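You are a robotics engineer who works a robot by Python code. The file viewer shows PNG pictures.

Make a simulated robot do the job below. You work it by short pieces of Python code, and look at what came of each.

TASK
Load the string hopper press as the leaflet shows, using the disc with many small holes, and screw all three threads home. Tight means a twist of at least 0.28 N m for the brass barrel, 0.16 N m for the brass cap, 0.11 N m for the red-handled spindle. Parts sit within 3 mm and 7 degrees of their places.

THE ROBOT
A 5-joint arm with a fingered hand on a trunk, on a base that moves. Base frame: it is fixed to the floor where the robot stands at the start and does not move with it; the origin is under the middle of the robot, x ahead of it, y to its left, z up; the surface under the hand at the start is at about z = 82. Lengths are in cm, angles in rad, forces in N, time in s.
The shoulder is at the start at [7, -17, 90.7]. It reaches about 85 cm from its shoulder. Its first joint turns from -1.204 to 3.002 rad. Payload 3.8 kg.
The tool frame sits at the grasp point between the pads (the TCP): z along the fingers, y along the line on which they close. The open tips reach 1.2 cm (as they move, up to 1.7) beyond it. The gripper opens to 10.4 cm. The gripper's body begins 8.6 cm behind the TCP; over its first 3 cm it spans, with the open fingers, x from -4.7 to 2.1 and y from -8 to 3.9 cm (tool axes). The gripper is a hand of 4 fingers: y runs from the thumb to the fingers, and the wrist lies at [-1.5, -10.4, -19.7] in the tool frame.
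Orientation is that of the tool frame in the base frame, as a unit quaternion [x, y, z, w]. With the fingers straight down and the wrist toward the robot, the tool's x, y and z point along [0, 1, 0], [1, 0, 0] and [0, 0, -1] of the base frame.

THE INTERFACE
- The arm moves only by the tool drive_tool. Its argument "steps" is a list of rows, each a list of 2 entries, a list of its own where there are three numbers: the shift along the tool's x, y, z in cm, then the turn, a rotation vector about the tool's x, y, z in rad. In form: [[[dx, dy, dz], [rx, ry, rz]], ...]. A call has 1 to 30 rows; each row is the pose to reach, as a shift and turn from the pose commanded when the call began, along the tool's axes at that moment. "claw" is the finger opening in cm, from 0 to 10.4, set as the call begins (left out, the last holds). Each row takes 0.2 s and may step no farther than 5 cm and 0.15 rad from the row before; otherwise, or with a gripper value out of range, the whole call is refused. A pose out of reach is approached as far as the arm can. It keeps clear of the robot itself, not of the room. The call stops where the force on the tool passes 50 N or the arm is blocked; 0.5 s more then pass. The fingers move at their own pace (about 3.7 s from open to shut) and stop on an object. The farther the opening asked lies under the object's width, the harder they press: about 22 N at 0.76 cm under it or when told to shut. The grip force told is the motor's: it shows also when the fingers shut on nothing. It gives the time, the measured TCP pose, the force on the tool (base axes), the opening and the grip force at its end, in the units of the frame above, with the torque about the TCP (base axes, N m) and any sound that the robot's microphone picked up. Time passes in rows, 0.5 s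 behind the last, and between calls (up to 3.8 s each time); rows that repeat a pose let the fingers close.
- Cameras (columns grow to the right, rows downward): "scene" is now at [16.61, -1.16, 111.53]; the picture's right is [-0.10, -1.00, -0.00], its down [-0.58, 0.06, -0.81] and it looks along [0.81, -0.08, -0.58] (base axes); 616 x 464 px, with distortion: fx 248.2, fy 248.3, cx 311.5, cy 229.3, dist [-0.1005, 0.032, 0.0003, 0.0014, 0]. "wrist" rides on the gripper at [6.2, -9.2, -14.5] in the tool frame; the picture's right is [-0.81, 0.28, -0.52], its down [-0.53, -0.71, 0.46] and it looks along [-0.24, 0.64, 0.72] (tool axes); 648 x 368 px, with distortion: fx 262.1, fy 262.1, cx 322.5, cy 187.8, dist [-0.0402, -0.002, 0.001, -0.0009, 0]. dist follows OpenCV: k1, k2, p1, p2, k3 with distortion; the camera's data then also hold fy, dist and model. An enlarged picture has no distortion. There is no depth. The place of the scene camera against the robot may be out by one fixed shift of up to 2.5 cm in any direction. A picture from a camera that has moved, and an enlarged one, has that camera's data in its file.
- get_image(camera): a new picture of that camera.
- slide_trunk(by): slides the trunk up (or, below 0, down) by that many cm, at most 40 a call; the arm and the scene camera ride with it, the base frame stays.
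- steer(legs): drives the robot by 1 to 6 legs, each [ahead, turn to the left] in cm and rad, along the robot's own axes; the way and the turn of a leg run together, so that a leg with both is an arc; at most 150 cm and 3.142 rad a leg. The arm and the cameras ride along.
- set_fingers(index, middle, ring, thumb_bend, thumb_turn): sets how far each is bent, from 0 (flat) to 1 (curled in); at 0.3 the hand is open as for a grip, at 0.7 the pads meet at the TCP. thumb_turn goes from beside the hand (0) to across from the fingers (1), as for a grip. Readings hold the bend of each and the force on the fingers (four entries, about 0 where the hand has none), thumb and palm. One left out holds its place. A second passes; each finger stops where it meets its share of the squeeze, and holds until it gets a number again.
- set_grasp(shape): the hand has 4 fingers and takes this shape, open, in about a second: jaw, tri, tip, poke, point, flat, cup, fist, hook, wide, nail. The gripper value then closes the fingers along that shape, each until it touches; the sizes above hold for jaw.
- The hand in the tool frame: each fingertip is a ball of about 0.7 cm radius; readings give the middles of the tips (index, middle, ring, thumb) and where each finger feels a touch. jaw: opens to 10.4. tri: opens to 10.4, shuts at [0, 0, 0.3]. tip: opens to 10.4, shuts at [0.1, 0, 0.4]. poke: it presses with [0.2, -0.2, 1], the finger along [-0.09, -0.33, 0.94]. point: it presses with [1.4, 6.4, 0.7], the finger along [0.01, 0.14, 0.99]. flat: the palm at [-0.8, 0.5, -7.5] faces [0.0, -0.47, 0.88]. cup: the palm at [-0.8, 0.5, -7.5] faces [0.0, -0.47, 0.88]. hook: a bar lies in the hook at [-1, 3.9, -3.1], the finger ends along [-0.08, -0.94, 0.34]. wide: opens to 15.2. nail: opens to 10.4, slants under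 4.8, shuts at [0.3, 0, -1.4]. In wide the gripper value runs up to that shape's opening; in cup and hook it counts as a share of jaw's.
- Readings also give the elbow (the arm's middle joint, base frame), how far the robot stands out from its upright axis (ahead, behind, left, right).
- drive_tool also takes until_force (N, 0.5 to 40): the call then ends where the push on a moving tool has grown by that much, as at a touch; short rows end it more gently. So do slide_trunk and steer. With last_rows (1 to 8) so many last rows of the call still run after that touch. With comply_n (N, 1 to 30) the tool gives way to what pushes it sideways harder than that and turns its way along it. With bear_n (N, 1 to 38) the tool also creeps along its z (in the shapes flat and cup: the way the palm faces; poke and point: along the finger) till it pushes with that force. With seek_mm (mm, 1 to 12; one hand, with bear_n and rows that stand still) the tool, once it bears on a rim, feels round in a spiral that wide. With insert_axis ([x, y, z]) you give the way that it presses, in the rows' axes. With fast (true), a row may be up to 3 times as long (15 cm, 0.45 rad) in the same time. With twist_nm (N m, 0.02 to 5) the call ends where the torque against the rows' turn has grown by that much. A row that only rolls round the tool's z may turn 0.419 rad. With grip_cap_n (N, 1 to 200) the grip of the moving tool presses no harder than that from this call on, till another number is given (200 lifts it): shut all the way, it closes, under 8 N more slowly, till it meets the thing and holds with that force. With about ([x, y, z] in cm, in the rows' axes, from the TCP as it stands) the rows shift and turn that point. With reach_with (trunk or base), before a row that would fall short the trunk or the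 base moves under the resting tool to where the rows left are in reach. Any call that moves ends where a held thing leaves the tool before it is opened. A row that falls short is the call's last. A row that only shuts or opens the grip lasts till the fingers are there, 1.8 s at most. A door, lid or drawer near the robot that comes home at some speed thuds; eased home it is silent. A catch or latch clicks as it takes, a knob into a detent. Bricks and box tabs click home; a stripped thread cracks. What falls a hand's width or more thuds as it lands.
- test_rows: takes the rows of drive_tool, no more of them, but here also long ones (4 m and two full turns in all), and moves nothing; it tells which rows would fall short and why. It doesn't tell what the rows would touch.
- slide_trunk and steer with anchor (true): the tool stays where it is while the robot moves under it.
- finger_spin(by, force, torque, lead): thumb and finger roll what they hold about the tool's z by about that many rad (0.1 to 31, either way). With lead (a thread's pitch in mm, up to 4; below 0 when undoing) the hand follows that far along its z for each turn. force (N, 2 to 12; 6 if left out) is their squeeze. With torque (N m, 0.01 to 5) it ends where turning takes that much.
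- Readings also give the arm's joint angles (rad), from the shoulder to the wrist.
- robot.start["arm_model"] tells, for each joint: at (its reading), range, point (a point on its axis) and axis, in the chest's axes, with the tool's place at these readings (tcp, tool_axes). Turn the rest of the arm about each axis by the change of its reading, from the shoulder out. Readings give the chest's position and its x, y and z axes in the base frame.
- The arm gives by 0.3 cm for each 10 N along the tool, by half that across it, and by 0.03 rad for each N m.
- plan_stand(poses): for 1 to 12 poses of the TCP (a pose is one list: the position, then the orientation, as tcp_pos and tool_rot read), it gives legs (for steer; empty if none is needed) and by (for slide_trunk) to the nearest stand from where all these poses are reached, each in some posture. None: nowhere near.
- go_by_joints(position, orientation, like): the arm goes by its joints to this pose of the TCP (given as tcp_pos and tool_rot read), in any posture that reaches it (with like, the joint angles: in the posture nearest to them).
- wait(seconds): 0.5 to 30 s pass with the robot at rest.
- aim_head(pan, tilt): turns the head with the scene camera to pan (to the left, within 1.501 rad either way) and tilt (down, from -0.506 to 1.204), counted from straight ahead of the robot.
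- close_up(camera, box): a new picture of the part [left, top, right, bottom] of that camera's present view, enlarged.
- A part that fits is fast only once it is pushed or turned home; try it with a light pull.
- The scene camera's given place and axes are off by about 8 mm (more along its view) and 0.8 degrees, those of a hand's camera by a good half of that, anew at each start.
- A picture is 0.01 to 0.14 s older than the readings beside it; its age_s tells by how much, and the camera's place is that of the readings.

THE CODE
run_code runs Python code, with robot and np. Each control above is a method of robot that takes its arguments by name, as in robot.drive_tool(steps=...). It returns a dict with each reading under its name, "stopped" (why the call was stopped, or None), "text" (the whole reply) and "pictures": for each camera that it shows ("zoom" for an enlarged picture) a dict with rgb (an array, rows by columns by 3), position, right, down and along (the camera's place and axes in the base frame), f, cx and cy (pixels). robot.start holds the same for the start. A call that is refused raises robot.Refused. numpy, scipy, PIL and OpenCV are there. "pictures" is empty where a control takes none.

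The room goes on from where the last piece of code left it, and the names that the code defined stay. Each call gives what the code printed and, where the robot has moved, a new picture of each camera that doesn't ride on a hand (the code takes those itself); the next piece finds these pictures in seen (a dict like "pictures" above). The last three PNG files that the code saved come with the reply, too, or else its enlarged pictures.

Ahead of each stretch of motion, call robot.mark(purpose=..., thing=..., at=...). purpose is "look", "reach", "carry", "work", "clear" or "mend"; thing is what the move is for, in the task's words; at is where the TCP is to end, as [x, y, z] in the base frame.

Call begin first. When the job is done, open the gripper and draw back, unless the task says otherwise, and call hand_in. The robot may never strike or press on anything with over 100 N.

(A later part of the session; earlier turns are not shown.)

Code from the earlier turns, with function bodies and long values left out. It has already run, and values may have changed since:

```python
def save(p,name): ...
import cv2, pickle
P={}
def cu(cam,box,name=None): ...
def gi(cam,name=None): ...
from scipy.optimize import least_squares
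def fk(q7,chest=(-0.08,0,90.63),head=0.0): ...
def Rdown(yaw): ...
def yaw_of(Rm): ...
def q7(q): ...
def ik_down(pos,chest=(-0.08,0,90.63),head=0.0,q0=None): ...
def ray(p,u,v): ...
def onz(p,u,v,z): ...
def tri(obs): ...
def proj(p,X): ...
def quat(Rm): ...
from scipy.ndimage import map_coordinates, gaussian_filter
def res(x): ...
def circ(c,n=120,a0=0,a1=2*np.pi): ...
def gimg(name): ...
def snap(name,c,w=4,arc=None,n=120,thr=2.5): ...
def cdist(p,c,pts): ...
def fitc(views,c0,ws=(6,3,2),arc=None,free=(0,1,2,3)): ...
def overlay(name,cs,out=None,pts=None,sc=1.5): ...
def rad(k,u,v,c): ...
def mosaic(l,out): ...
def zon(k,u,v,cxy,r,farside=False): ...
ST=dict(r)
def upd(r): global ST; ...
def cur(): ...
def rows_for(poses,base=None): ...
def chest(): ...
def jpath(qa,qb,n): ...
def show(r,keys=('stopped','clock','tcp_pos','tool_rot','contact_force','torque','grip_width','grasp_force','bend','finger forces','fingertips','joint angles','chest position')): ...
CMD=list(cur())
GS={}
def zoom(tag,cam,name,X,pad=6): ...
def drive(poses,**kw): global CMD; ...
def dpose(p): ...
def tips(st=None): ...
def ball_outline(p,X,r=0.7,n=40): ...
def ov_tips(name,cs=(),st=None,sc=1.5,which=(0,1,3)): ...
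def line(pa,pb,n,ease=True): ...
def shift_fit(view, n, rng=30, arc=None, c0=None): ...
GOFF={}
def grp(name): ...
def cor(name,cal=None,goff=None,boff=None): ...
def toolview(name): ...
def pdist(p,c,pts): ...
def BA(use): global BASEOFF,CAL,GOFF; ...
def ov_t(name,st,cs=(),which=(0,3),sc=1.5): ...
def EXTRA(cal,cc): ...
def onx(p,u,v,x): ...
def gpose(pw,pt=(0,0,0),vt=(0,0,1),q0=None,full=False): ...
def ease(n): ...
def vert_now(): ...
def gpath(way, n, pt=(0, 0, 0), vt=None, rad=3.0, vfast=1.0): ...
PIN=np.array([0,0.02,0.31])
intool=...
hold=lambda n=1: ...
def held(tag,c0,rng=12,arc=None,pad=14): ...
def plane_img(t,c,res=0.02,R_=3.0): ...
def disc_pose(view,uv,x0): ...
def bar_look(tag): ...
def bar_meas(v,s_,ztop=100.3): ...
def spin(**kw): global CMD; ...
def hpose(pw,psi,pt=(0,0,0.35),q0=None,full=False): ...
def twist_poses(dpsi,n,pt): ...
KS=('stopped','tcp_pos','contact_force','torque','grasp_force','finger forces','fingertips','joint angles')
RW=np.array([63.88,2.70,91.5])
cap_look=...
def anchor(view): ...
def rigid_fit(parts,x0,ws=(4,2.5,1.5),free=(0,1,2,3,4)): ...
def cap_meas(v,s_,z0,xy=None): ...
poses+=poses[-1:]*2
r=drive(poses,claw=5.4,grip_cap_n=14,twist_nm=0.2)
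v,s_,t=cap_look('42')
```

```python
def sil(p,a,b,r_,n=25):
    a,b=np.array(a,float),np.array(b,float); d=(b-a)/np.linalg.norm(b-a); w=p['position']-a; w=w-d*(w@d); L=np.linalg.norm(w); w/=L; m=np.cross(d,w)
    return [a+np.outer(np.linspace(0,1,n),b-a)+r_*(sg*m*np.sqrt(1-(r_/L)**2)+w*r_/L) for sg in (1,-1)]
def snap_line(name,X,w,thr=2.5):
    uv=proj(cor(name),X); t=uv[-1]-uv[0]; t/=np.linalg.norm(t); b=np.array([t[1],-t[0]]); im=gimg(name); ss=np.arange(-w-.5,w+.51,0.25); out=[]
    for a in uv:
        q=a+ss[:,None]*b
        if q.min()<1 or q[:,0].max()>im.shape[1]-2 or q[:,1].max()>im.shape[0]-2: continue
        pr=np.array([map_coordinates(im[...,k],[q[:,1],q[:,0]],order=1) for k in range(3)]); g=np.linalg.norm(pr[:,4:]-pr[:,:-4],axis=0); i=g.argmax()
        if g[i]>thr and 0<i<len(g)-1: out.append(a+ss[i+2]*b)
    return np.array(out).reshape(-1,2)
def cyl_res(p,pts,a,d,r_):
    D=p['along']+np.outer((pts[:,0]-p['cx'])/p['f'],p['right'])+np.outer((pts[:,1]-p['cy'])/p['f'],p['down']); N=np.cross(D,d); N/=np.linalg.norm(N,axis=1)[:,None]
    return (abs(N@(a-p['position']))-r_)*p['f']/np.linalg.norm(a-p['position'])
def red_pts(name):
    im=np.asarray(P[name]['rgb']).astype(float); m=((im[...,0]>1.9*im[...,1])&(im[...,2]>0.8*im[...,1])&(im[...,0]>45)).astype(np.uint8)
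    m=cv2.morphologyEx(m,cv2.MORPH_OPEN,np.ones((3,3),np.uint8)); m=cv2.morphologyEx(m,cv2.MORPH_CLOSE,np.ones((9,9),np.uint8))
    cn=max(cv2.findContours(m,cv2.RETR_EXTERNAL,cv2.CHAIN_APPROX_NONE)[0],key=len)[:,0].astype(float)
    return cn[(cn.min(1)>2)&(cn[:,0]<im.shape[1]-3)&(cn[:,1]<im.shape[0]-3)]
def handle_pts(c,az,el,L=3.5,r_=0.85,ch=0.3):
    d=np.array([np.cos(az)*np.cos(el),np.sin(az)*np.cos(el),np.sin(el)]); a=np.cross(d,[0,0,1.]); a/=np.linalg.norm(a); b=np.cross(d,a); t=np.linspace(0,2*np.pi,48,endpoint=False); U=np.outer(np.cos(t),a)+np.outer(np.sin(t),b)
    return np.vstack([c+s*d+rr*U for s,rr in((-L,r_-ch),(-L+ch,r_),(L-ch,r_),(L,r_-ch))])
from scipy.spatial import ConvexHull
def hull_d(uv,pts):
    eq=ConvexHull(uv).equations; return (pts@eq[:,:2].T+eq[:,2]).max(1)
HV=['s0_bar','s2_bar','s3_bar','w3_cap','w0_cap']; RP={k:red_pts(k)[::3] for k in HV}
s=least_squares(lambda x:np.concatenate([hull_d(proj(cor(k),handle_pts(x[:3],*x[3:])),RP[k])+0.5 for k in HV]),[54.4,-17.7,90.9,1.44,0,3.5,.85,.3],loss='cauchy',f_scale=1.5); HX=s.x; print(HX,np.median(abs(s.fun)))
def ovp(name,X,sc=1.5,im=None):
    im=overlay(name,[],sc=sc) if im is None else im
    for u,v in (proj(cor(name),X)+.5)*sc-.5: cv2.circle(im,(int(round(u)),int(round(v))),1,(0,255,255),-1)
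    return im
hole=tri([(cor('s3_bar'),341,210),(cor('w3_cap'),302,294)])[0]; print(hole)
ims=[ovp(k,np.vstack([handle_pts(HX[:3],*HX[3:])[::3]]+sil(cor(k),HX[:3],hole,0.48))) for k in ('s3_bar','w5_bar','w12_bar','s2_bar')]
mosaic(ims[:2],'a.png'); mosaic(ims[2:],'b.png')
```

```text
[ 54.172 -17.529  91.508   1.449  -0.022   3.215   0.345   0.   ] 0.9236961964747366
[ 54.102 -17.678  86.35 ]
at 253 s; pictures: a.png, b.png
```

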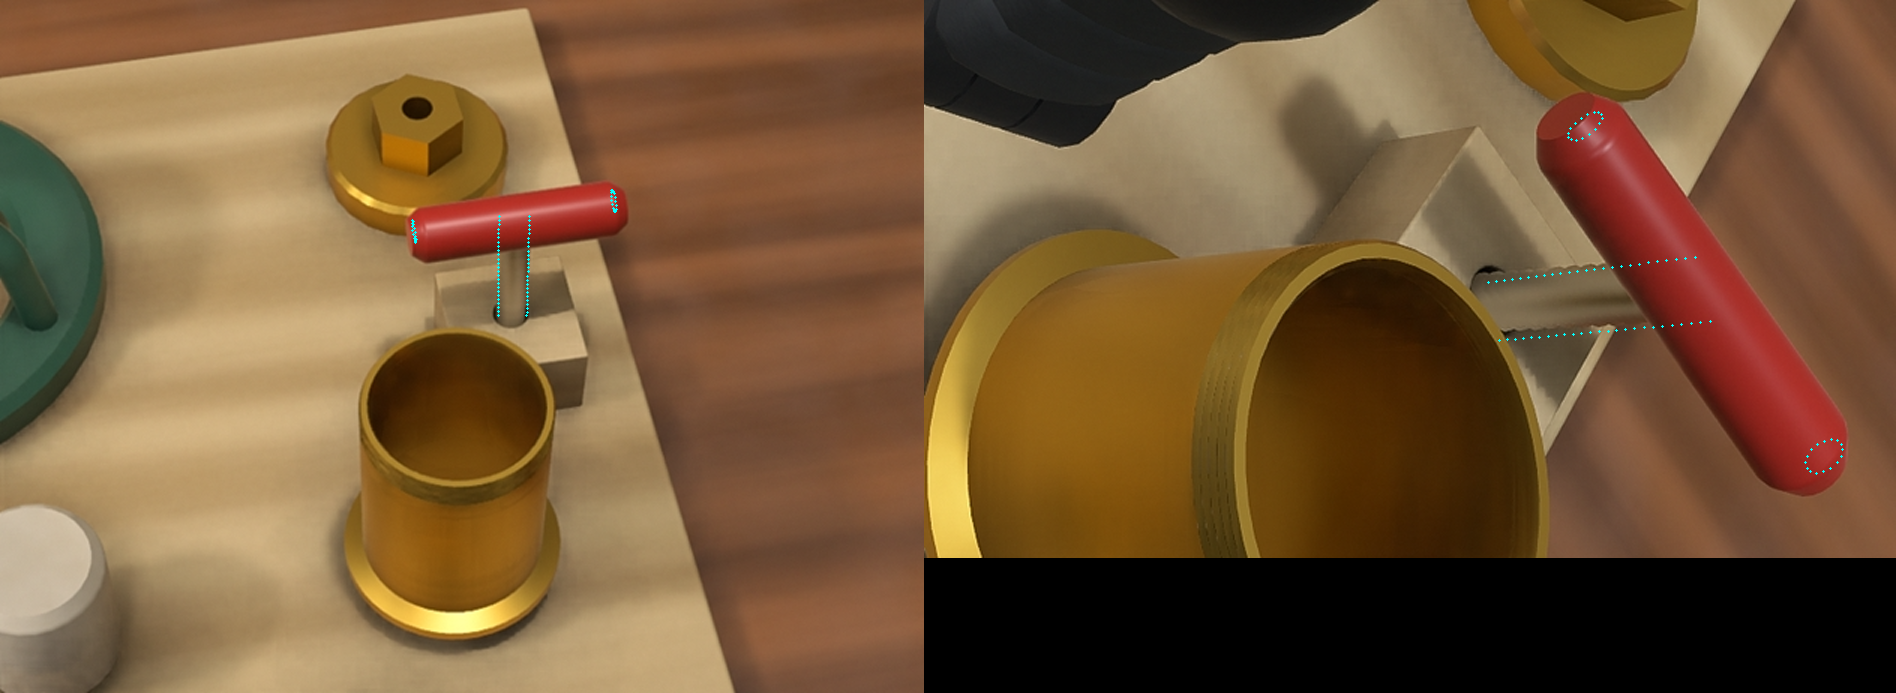

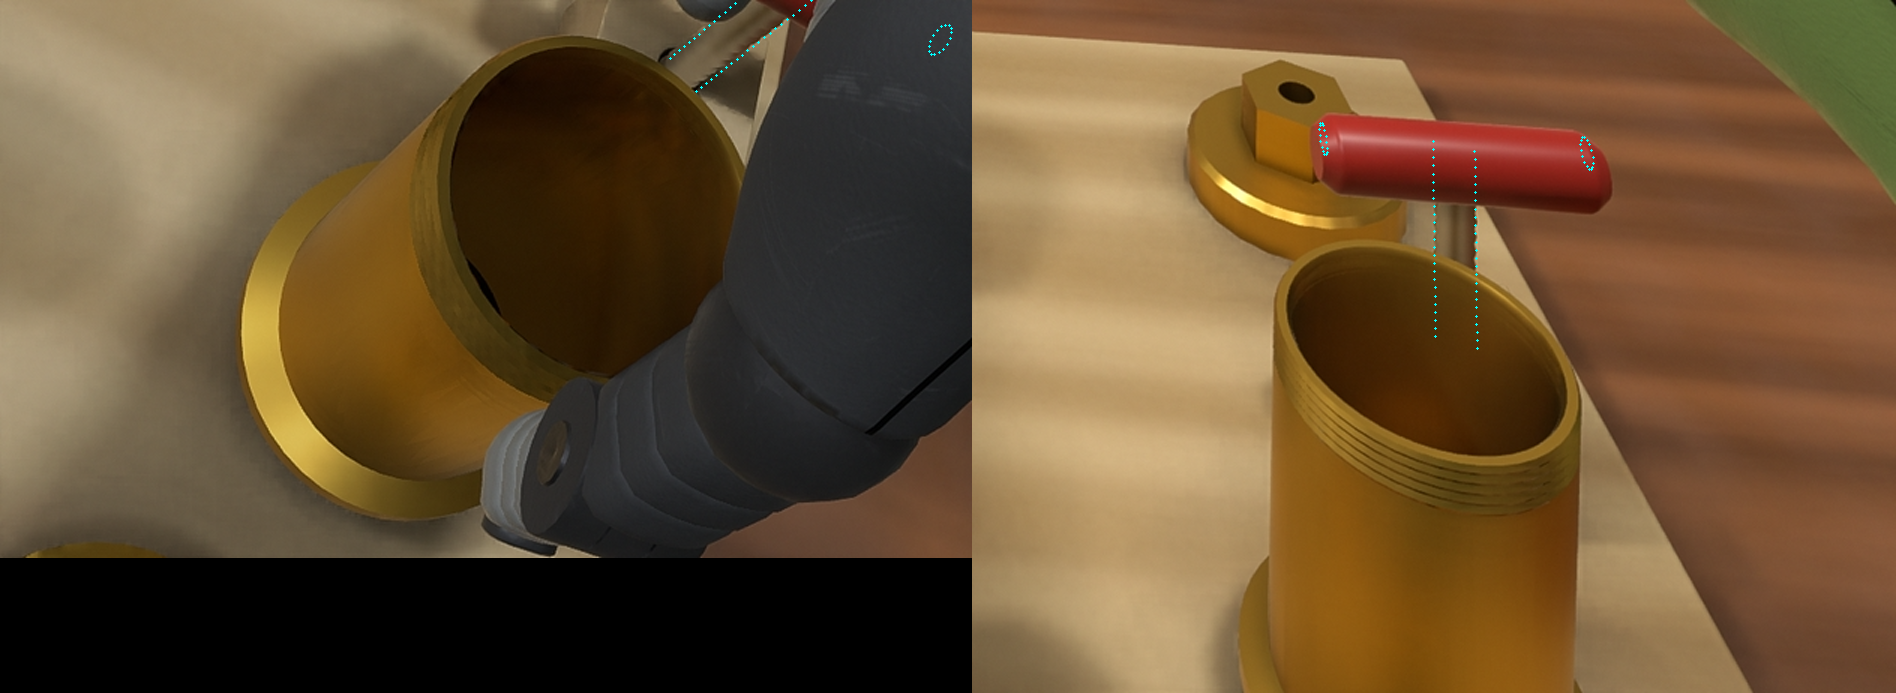

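```python
def redness(name):
    im=gimg(name); return (im[...,0]-2*im[...,1]+im[...,2])/(im.sum(2)+20)
def red_pts(name,X):
    rd=redness(name); uv=proj(cor(name),X); msk=np.zeros(rd.shape,np.uint8); cv2.fillConvexPoly(msk,cv2.convexHull(uv.astype(np.int32)),1)
    inn=np.percentile(rd[msk>0],70); m=((rd>0.5*inn)&(cv2.dilate(msk,np.ones((41,41),np.uint8))>0)).astype(np.uint8)
    m=cv2.morphologyEx(m,cv2.MORPH_CLOSE,np.ones((9,9),np.uint8))
    cn=max(cv2.findContours(m,cv2.RETR_EXTERNAL,cv2.CHAIN_APPROX_NONE)[0],key=len)[:,0].astype(float)
    return cn[(cn.min(1)>2)&(cn[:,0]<rd.shape[1]-3)&(cn[:,1]<rd.shape[0]-3)]
HV=['s0_bar','s2_bar','s3_bar','w3_cap','w5_bar']; H0_=np.array([54.35,-17.72,90.88,1.44,0,3.5,.85,.3])
RP={k:red_pts(k,handle_pts(H0_[:3],*H0_[3:]))[::3] for k in HV}
s=least_squares(lambda x:np.concatenate([hull_d(proj(cor(k),handle_pts(x[:3],*x[3:])),RP[k])+0.5 for k in HV]),H0_,loss='cauchy',f_scale=1.5); HX=s.x; print(HX,np.median(abs(s.fun)))
ims=[ovp(k,np.vstack([handle_pts(HX[:3],*HX[3:])[::3]]+sil(cor(k),HX[:3],hole,0.48))) for k in ('s3_bar','w5_bar')]
mosaic(ims,'a.png')
for z in (91,96,101): print(z,yaw_of(gpose([HX[0],HX[1],z])[1]))
```

```text
[ 54.372 -17.747  90.979   1.451   0.003   3.467   0.844   0.297] 0.5025287106600729
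91 -0.353024369432641
96 -0.3941066243526721
101 -0.42220502647455316
at 253 s; pictures: a.png
```

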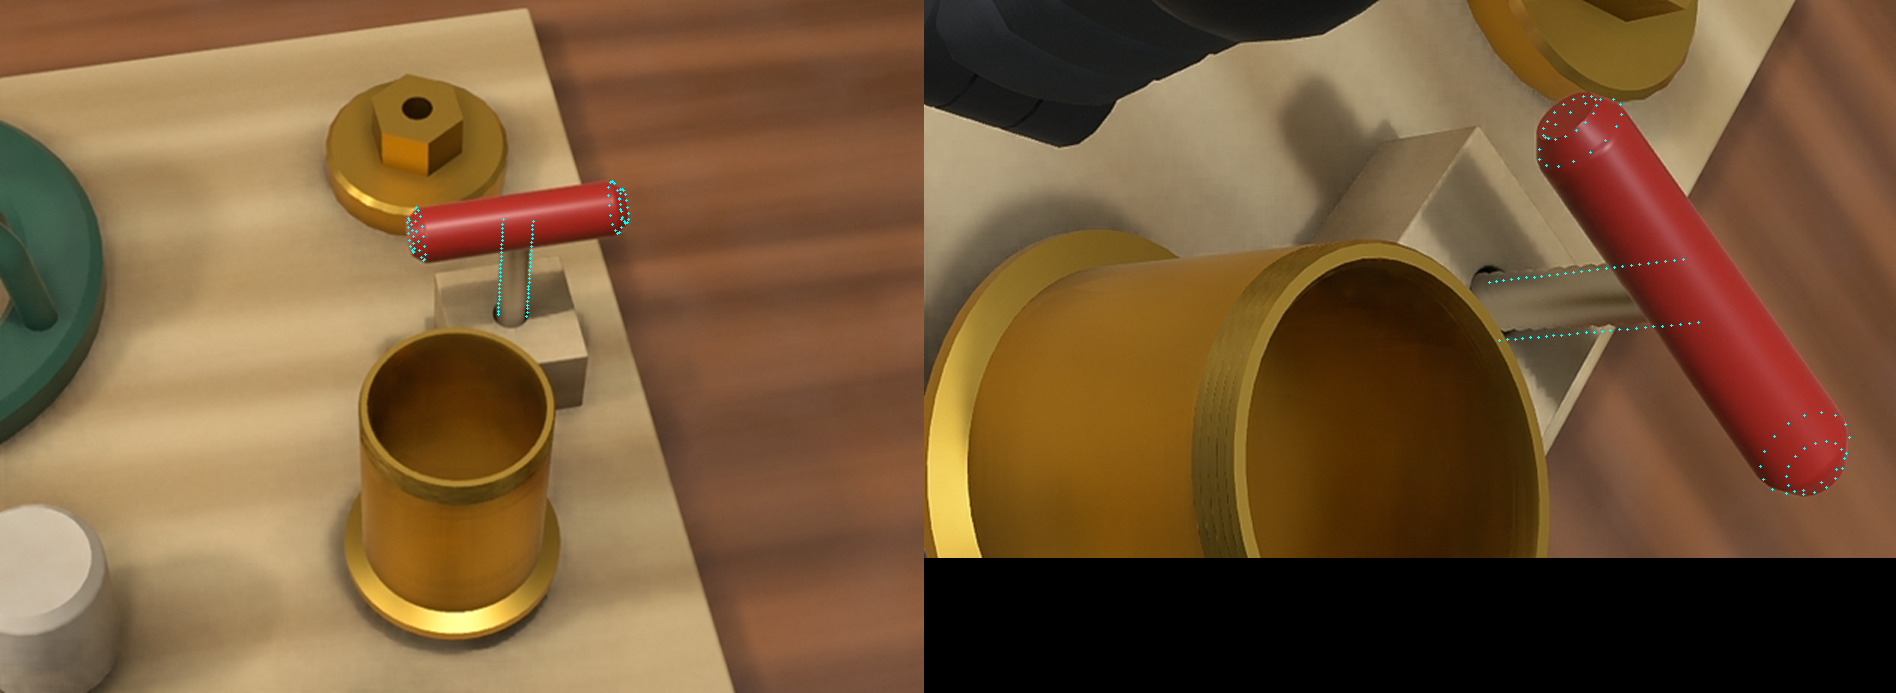

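```python
robot.mark(purpose='clear',thing='brass cap',at=[63.8,2.7,103.6])
p0=CMD[0]+CMD[1]@PIN
r=drive(hold(2)+gpath([[p0[0],p0[1]-.1,103.4]],4,PIN,[0,0,1]),claw=7.9); show(r,('stopped','tcp_pos','contact_force'))
robot.mark(purpose='reach',thing='red-handled spindle',at=[HX[0],HX[1],91.25])
poses=gpath([[62,-4,104],[HX[0]+.5,HX[1]+1,100],[HX[0],HX[1],93.3]],14,PIN,[0,0,1],rad=4)
tt=robot.test_rows(steps=rows_for(poses))['text']; print(tt)
if tt.startswith('every'):
    r=drive(poses,claw=3.6); show(r,('stopped','tcp_pos','contact_force','fingertips'))
    GS['43']=ST; gi('wrist','w43'); v=zoom('43','wrist','held',np.vstack([handle_pts(HX[:3],*HX[3:]),[hole]]),pad=14)
    s_=zoom('43','scene','stand',circ([63.8,2.8,97,4]))
    mosaic([ovp(v,np.vstack([handle_pts(HX[:3],*HX[3:])[::2]]+sil(cor(v),HX[:3],hole,0.48))),overlay(s_,[])],'a.png')
```

```text
err [-0.146 -0.255 -0.04 ] [ 0.001  0.002 -0.007]
stopped: None; tcp_pos: [63.64, 2.44, 103.67]; contact_force: [0.4, -0.6, 1.1]
  + joints allow a turn about the tool's z of : [0.0, 0.0]
every row is in reach
fingertips at the last pose, as now bent (base frame): [[58.6, -19.5, 93.2], [53.6, -18.5, 98.3], [52.7, -19.9, 99.2], [49.8, -16.0, 93.3]]
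err [-0.113 -0.08  -0.09 ] [ 0.002  0.001 -0.009]
stopped: None; tcp_pos: [54.24, -17.82, 93.52]; contact_force: [0.1, -0.2, 1.2]; fingertips: [[-0.07, 2.51, 0.42], [-0.93, -0.39, -4.7], [-2.49, -0.69, -5.44], [0.0, -2.61, 0.31]]
  + joints allow a turn about the tool's z of : [0.0, 0.0]
at 260 s; pictures: scene, w43.png, a.png
```

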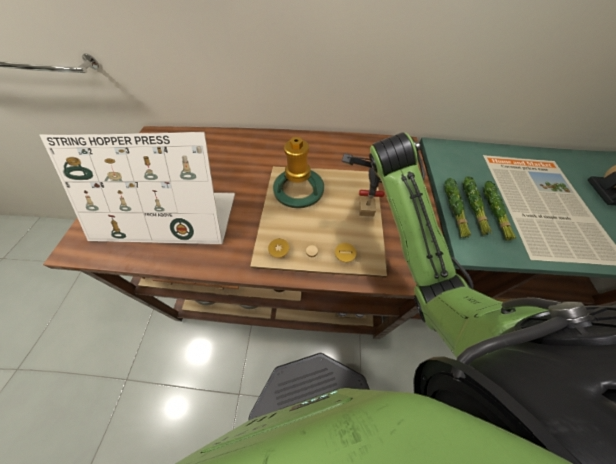

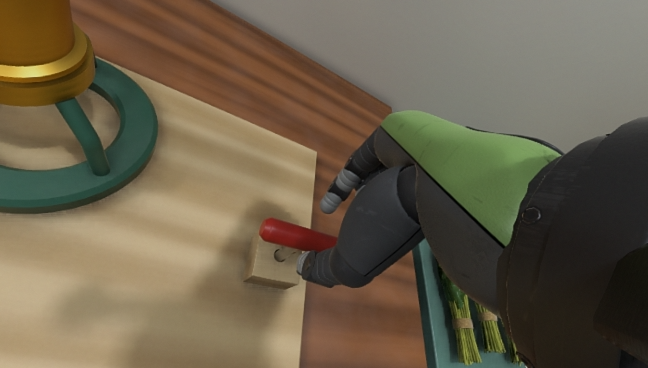

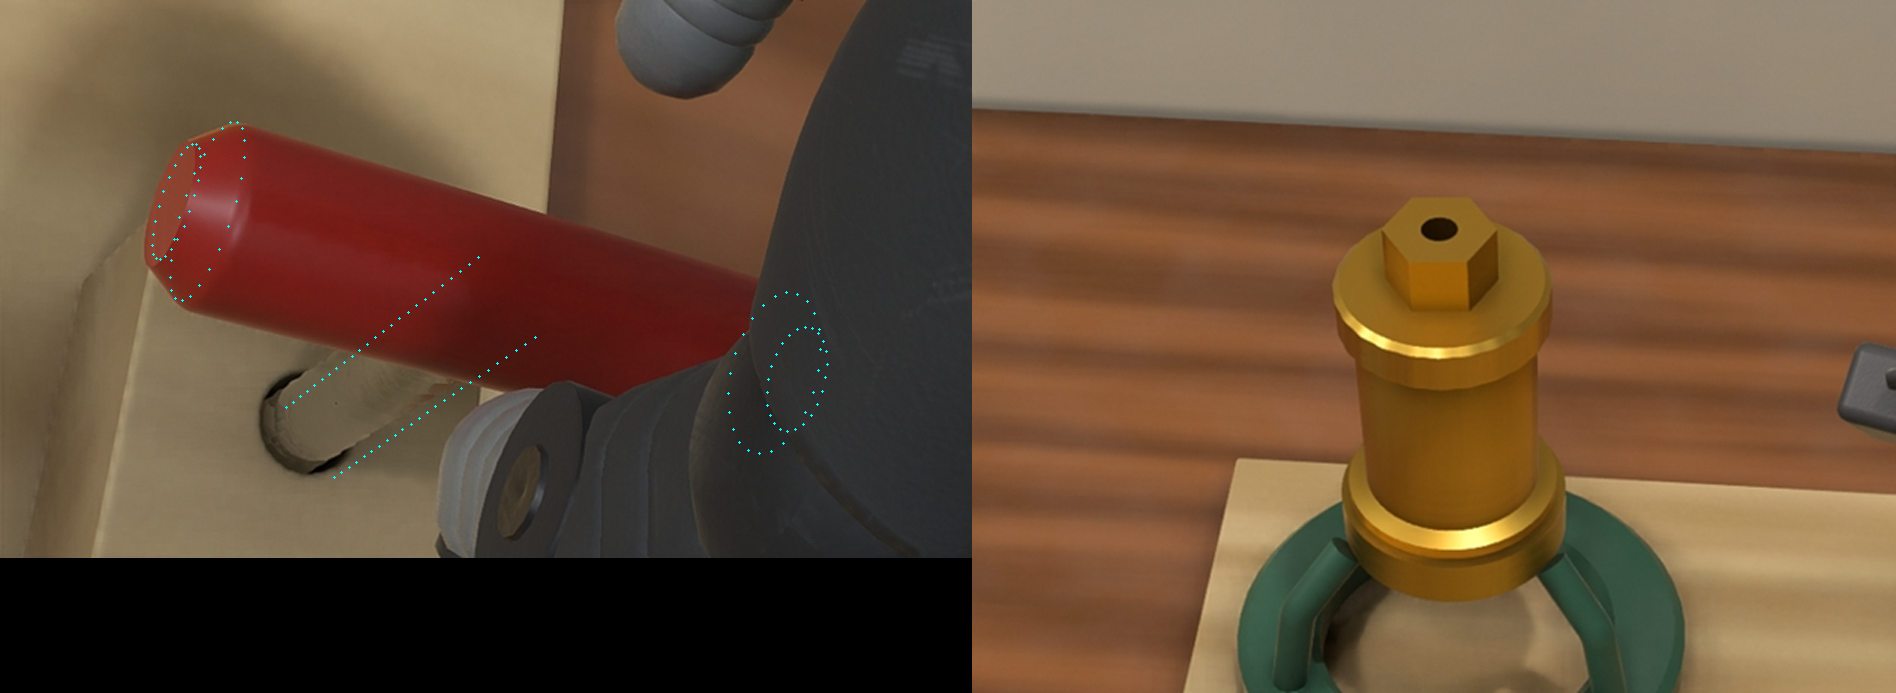

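```python
anchor(s_); hh,E,e=fitc([s_],[RW[0],RW[1],101.73,0.55],free=(0,1)); print('cap hole',hh)
ht=intool(v,HX[:3]+[-0.04,0,0]); print(ht)
hw=CMD[0]+CMD[1]@ht
r=drive(gpath([hw],4,[0,0.1,0.24],[0,0,1]),until_force=4); print(r['stopped'])
r=drive(hold(5),claw=0.6,grip_cap_n=10); show(r,KS)
GS['44']=ST; P['w44']=robot.get_image(camera='wrist')['pictures']['wrist']; v=zoom('44','wrist','held',np.vstack([handle_pts(HX[:3],*HX[3:]),[hole]]),pad=14)
if min(r['finger forces'][0],r['finger forces'][4])>5:
    robot.mark(purpose='carry',thing='red-handled spindle',at=[63.9,2.7,107.5])
    p0=CMD[0].copy()
    poses=gpath([[p0[0],p0[1],99.5],[p0[0]+4.5,p0[1]+6.5,108],[RW[0]-1,RW[1]-5,112.3],[RW[0]-.1,RW[1]-.1,111.0]],24,(0,0,0),[0,0,1],rad=3)
    tt=robot.test_rows(steps=rows_for(poses))['text']; print(tt)
    if tt.startswith('every'):
        r=drive(poses); show(r,KS)
        GS['45']=ST; gi('wrist','w45')
        v2=zoom('45','wrist','held',np.vstack([circ([RW[0],RW[1],99,3.4]),circ([RW[0],RW[1],111,2.5])]),pad=4); s_=zoom('45','scene','stand',circ([63.8,2.8,104.5,4]))
        mosaic([overlay(v2,[]),overlay(s_,[])],'b.png')
overlay(v,[],'a.png');
```

```text
cap hole [ 63.929   2.684 101.73    0.55 ]
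[0.046 0.135 2.483]
err [-0.021  0.059 -0.005] [ 0.003  0.002 -0.007]
None
err [-0.004  0.038  0.017] [ 0.003 -0.    -0.004]
stopped: None; tcp_pos: [54.35, -17.68, 91.35]; contact_force: [-0.6, -0.1, -1.1]; torque: [-0.01, 0.0, 0.02]; grasp_force: 10.2; finger forces: [8.0, 0.0, 0.0, 0.0, 7.9, 0.0]; fingertips: [[-0.03, 1.43, 0.41], [-0.81, -0.3, -5.73], [-2.44, -0.49, -6.4], [0.13, -1.54, 0.27]]; joint angles: [0.274, 0.368, 0.0, 1.895, 0.0, -1.639, 0.62]
  + mean force : [0.14, -0.26, 0.14]
  + touch : [[-0.02, 0.87, 0.32], None, None, [0.02, -0.86, 0.26]]
  + joints allow a turn about the tool's z of : [0.0, 0.0]
every row is in reach
fingertips at the last pose, as now bent (base frame): [[65.0, 3.0, 110.6], [63.6, 1.7, 116.7], [63.9, 0.0, 117.5], [62.2, 2.2, 110.7]]
err [-0.31  0.1  -0.05] [ 0.     0.    -0.001]
stopped: None; tcp_pos: [63.47, 2.7, 110.95]; contact_force: [0.6, 0.6, -0.4]; torque: [0.02, 0.01, -0.02]; grasp_force: 10.3; finger forces: [7.9, 0.0, 0.0, 0.1, 7.7, 0.1]; fingertips: [[-0.03, 1.43, 0.41], [-0.8, -0.21, -5.89], [-2.49, -0.41, -6.55], [0.08, -1.51, 0.22]]; joint angles: [0.962, -0.017, 0.0, 1.494, 0.0, -1.81, -0.016]
  + touch : [[0.05, 0.88, 0.47], None, None, [0.06, -0.99, 0.29]]
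  + joints allow a turn about the tool's z of : [0.0, 0.0]
at 268 s; pictures: scene, w45.png, b.png, a.png
```

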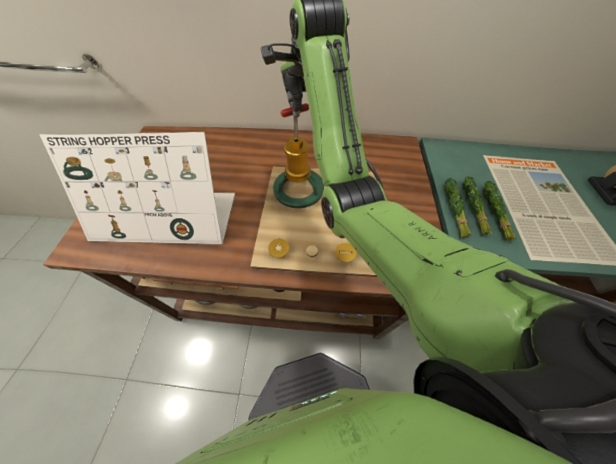

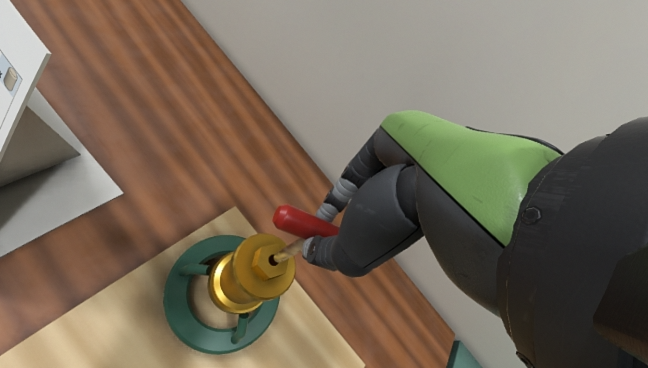

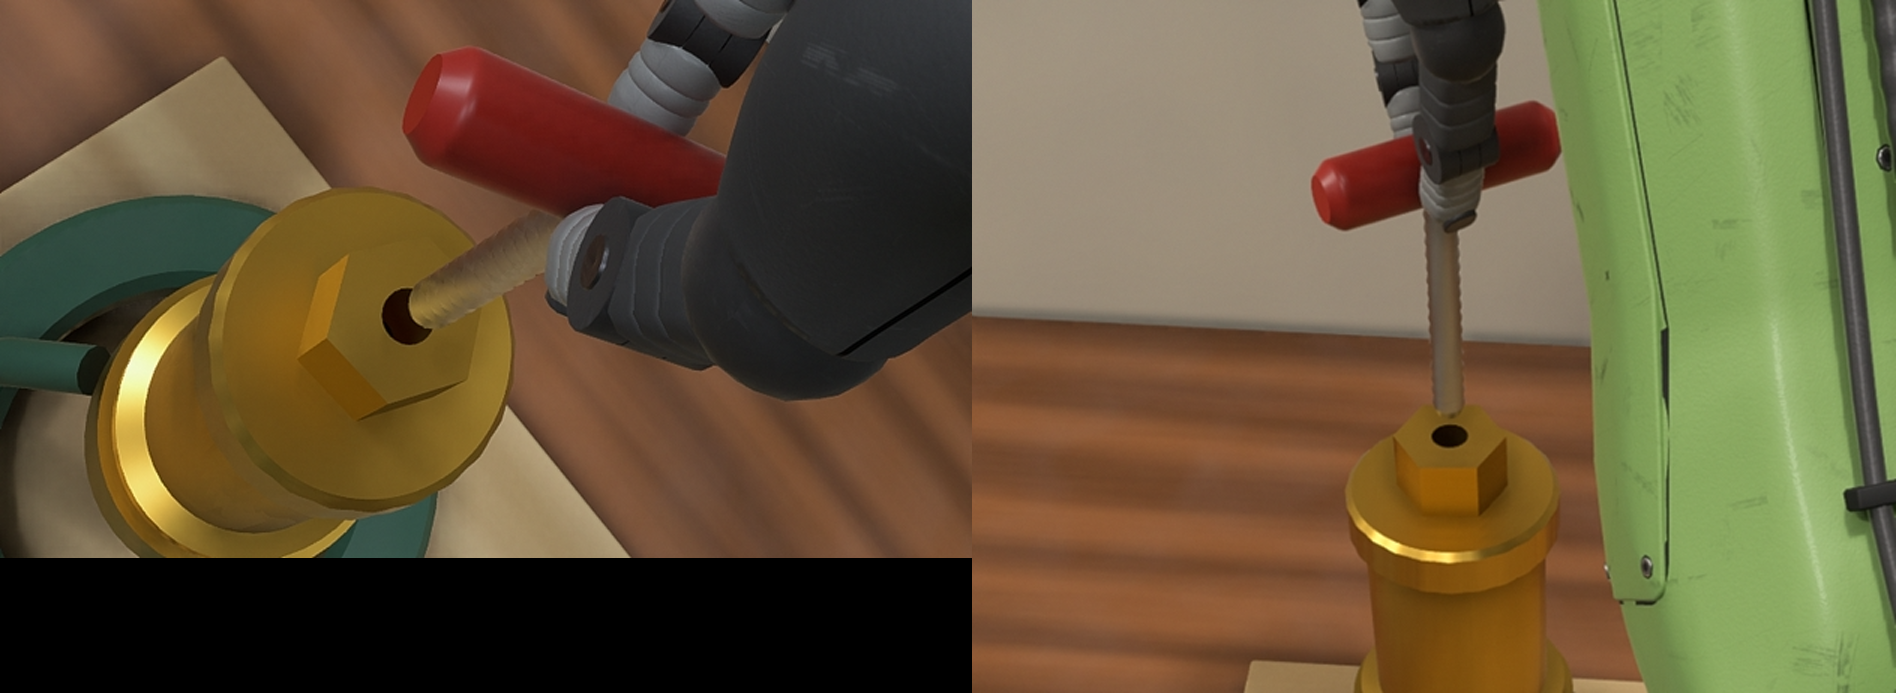

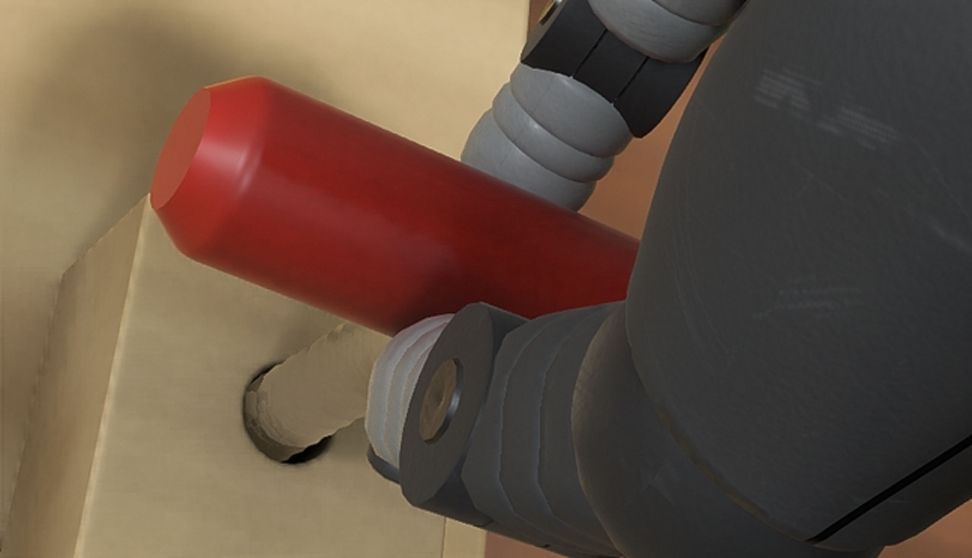

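```python
AX=np.array([63.92,2.69,101.73])
vz=zoom('45','wrist','tip',circ([AX[0],AX[1],104,1.0]),pad=4)
def anchor_hole(view,rng=10):
    GOFF.pop(grp(view),None)
    h,E,e=fitc([view],np.r_[AX,0.555],ws=(rng,4,2),arc=(-1.7,1.7),free=(0,1)); GOFF[grp(view)]=np.r_[AX[:2]-h[:2],0,0,0,0]; return h,e
print(anchor_hole(vz),anchor_hole(s_,4))
im=np.asarray(P[s_]['rgb']).astype(np.uint8)[140:320,270:370]
mosaic([overlay(vz,[np.r_[AX,.555]],sc=2),cv2.resize(im,None,fx=5,fy=5,interpolation=cv2.INTER_CUBIC)],'a.png')
```

```text
(array([ 64.118,   2.912, 101.73 ,   0.555]), np.float64(0.23674479480724792)) (array([ 63.869,   2.705, 101.73 ,   0.555]), np.float64(0.24591230905720793))
at 268 s; pictures: a.png
```

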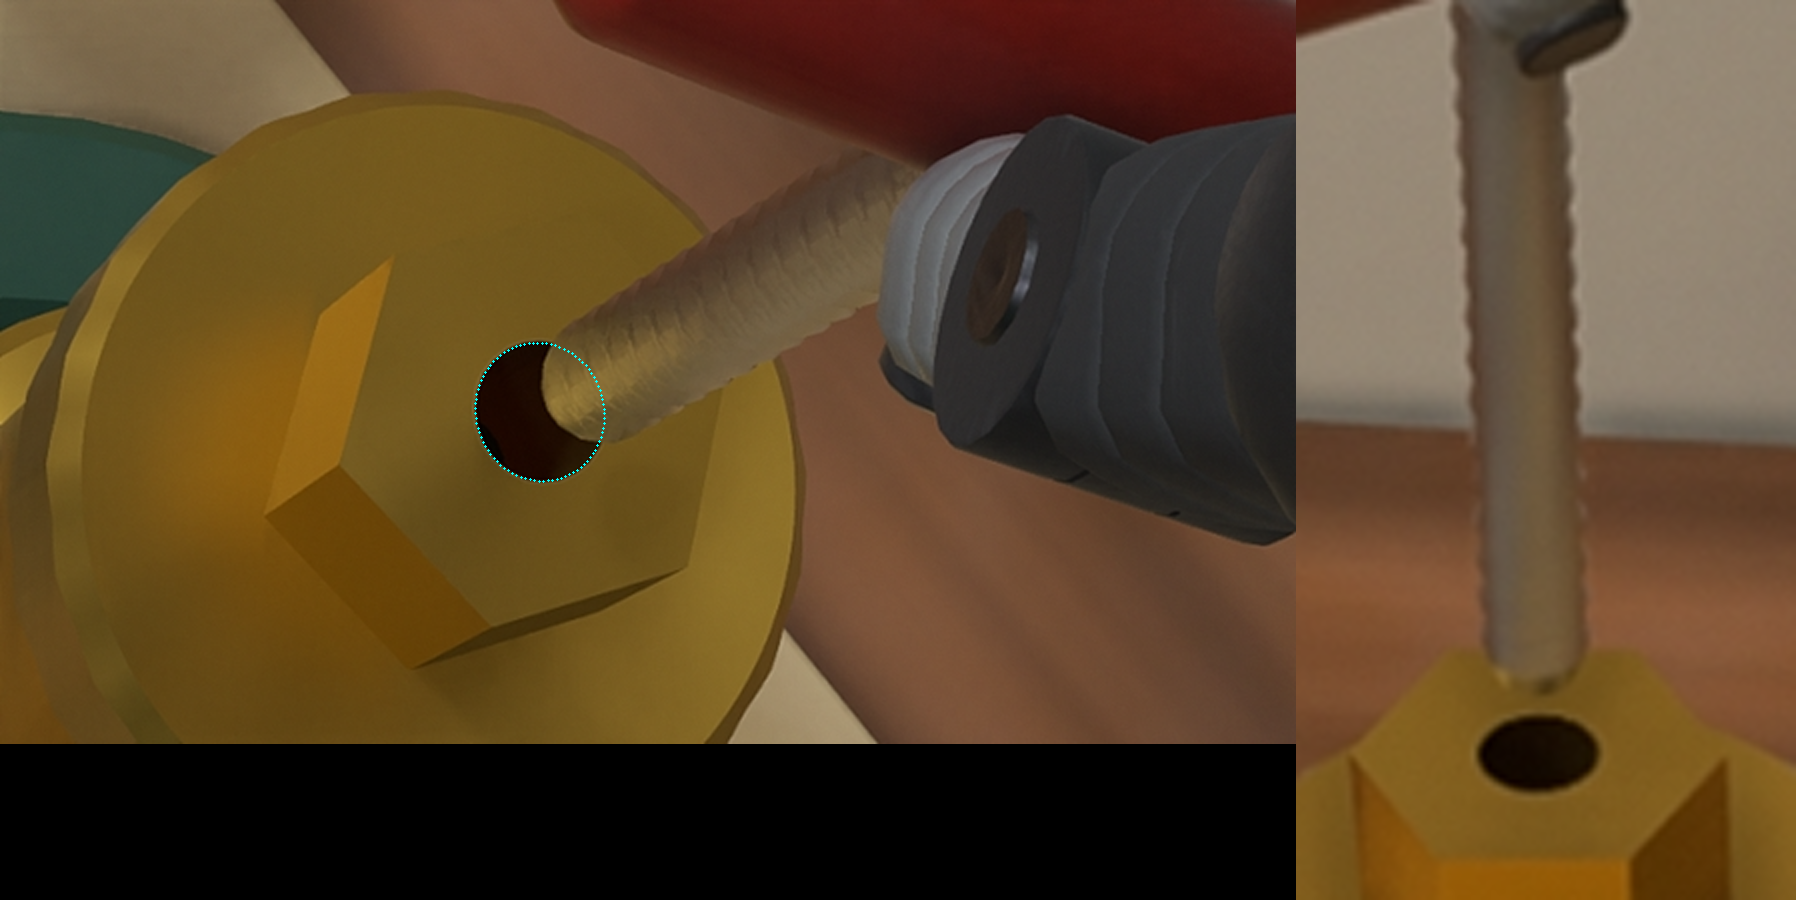

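```python
tip,e=tri([(cor(vz),299.5,189.75),(cor(s_),317.5,269.6)]); print('tip-axis',tip-AX,e,'in tool',intool(vz,tip),'hole in tool',intool(vz,AX))
def fit_handle(views,x0,free=(0,1,2,3,4),it=3):
    x=np.array(x0,float); free=list(free)
    for k_ in range(it):
        RP={}
        for k in views:
            X=handle_pts(x[:3],*x[3:]); pts=red_pts(k,X)[::2]; d=hull_d(proj(cor(k),X),pts); RP[k]=pts[abs(d)<(14,6,3)[k_]]
        def f(y):
            xx=x.copy(); xx[free]=y; return np.concatenate([hull_d(proj(cor(k),handle_pts(xx[:3],*xx[3:])),RP[k])+0.5 for k in views])
        s=least_squares(f,x[free],loss='cauchy',f_scale=1.0); x[free]=s.x
    return x,np.median(abs(s.fun))
h0=tri([(cor(v2),392,108),(cor(s_),310,110)])[0]; print(h0)
hx,e=fit_handle([v2,s_],np.r_[63.5,2.6,110.6,2.05,0,HX[5:]]); print(hx,e,intool(v2,hx),np.linalg.norm(hx[:3]-tip))
mosaic([ovp(k,np.vstack([handle_pts(hx[:3],*hx[3:])[::2]]+sil(cor(k),hx[:3],tip,0.48))) for k in (v2,s_)],'a.png')
```

```text
tip-axis [ 0.015 -0.042  1.076] [np.float64(0.012452721641093666), np.float64(0.012452721641085398)] in tool [-0.11   0.34   8.235] hole in tool [-0.066  0.337  9.312]
[ 63.705   2.936 110.329]
[ 63.837   2.646 110.429   2.034   0.009   3.467   0.844   0.297] 0.42246987254674195 [-0.077  0.252  0.612] 7.623239101312275
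at 268 s; pictures: a.png
```

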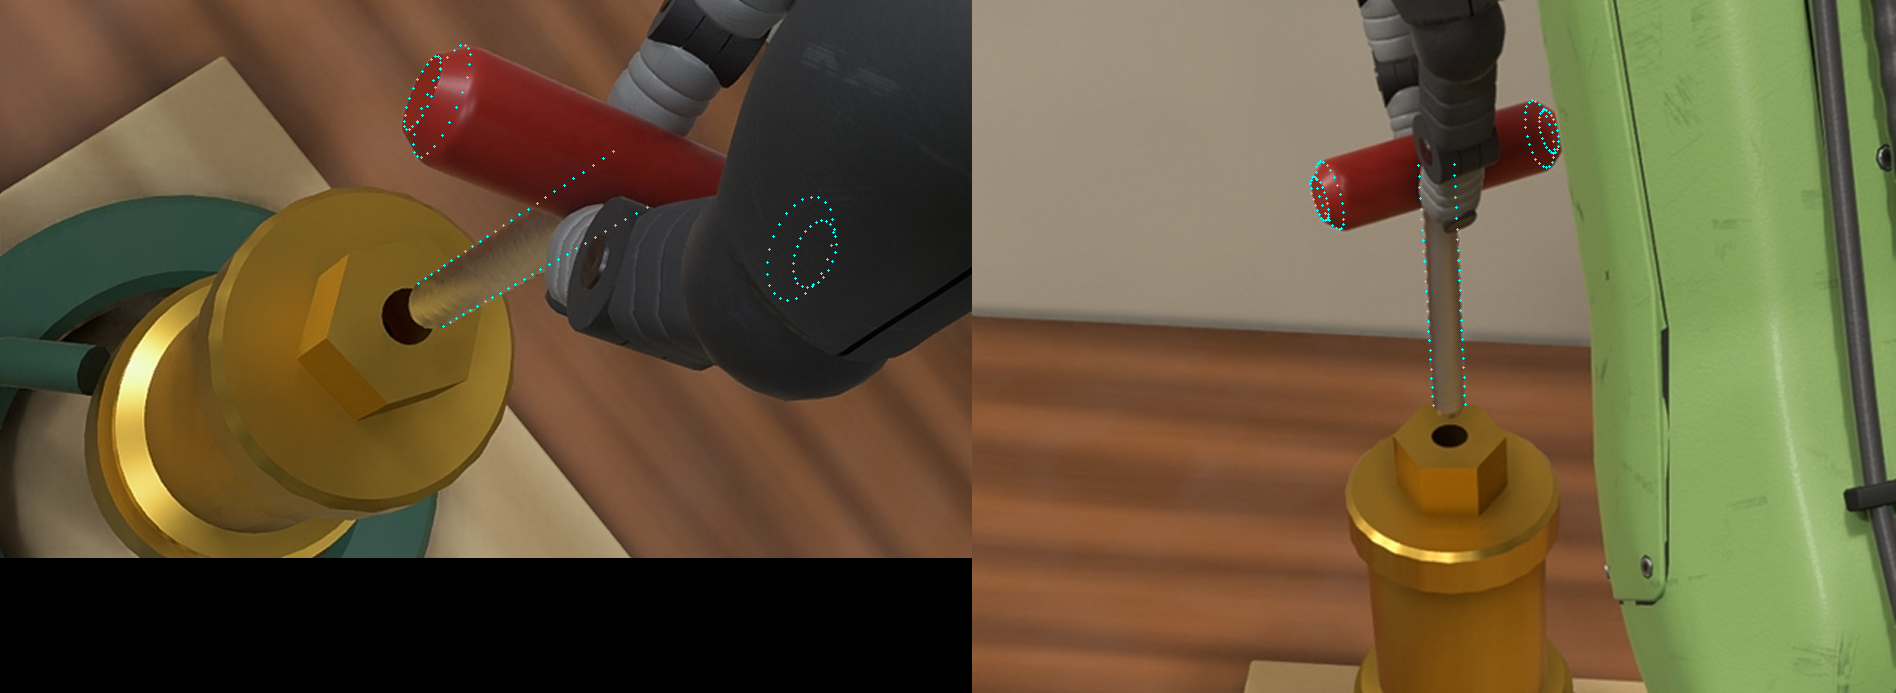

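```python
p0=CMD[0]+[0.0,0.04,0]
poses=gpath([p0+[0,0,-0.3],p0+[0,0,-3.9]],14,(0,0,0),None,rad=0.1)
r=drive(poses,until_force=3); show(r,KS)
def sp_look(tag,z=106):
    GS[tag]=ST; P['w'+tag]=robot.get_image(camera='wrist')['pictures']['wrist']
    v2=zoom(tag,'wrist','held',np.vstack([circ([RW[0],RW[1],99,3.4]),circ([RW[0],RW[1],z+1,3.6])]),pad=4); s_=zoom(tag,'scene','stand',circ([63.8,2.8,101.5,4]))
    mosaic([overlay(v2,[]),overlay(s_,[])],'a.png'); return v2,s_
v2,s_=sp_look('46',108)
```

```text
stopped: stopped in row 9: the force on the tool changed by as much as was asked; the commanded pose now lies on the row's line, as far along as the tool got; tcp_pos: [63.83, 2.71, 109.15]; contact_force: [0.3, 0.6, -0.7]; torque: [0.0, 0.01, 0.01]; grasp_force: 9.6; finger forces: [8.5, 0.0, 0.0, 0.1, 8.1, 0.0]; fingertips: [[-0.03, 1.43, 0.41], [-0.8, -0.21, -5.89], [-2.49, -0.41, -6.55], [0.01, -1.38, 0.15]]; joint angles: [0.923, -0.017, 0.0, 1.491, 0.0, -1.77, -0.016]
  + touch : [[0.02, 1.04, 0.41], None, None, [0.08, -0.95, 0.31]]
  + joints allow a turn about the tool's z of : [0.0, 0.0]
  + stopped in row 9 : the force on the tool changed by as much as was asked; the commanded pose now lies on the row's line, as far along as the tool got
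at 270 s; pictures: scene, a.png
```

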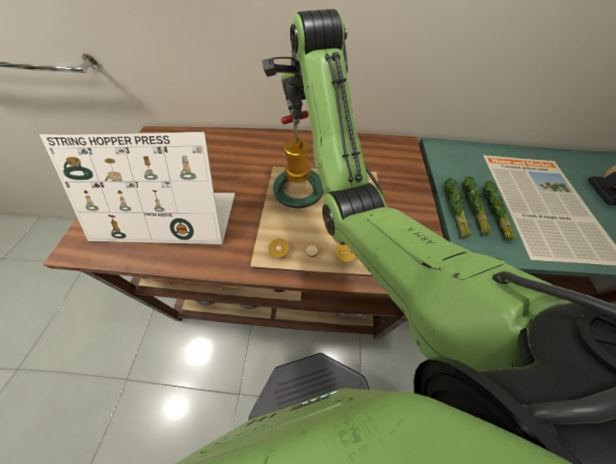

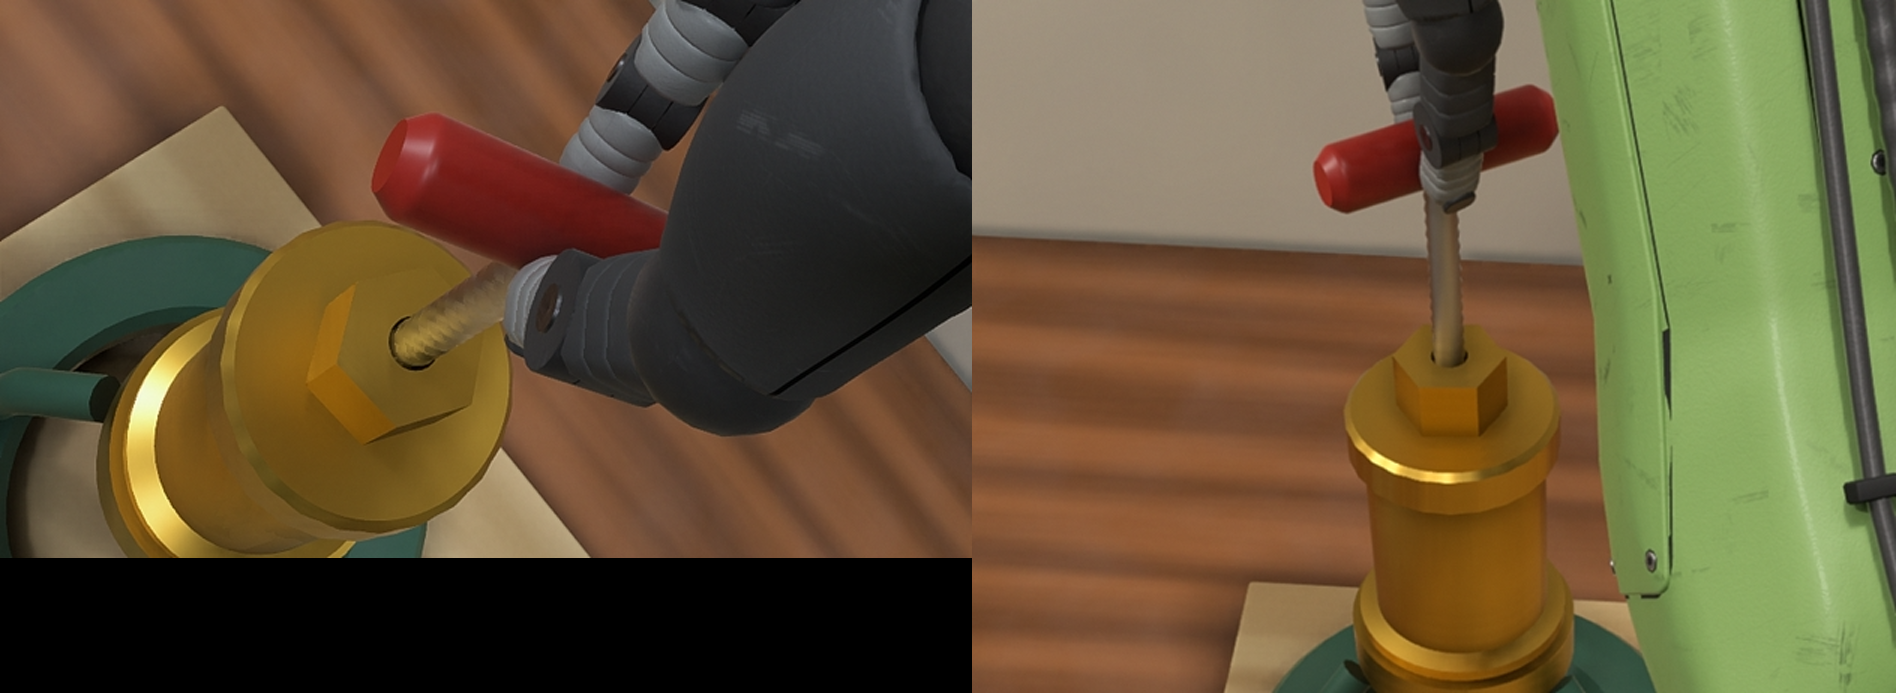

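```python
robot.mark(purpose='work',thing='red-handled spindle',at=[63.8,2.7,109.0])
r=drive(hold(5),bear_n=3); show(r,KS)
v2,s_=sp_look('47',108)
```

```text
stopped: None; tcp_pos: [63.82, 2.71, 109.1]; contact_force: [0.7, 0.5, 1.9]; torque: [-0.01, 0.0, 0.0]; grasp_force: 9.4; finger forces: [9.0, 0.0, 0.1, 0.1, 8.6, 0.1]; fingertips: [[-0.03, 1.43, 0.41], [-0.8, -0.21, -5.89], [-2.49, -0.41, -6.55], [0.01, -1.38, 0.15]]; joint angles: [0.922, -0.017, 0.0, 1.491, 0.0, -1.766, -0.016]
  + mean force : [0.65, 0.31, 1.99]
  + touch : [[0.0, 1.08, 0.34], None, None, [0.18, -0.92, 0.26]]
  + joints allow a turn about the tool's z of : [0.0, 0.0]
at 272 s; pictures: scene, a.png
```

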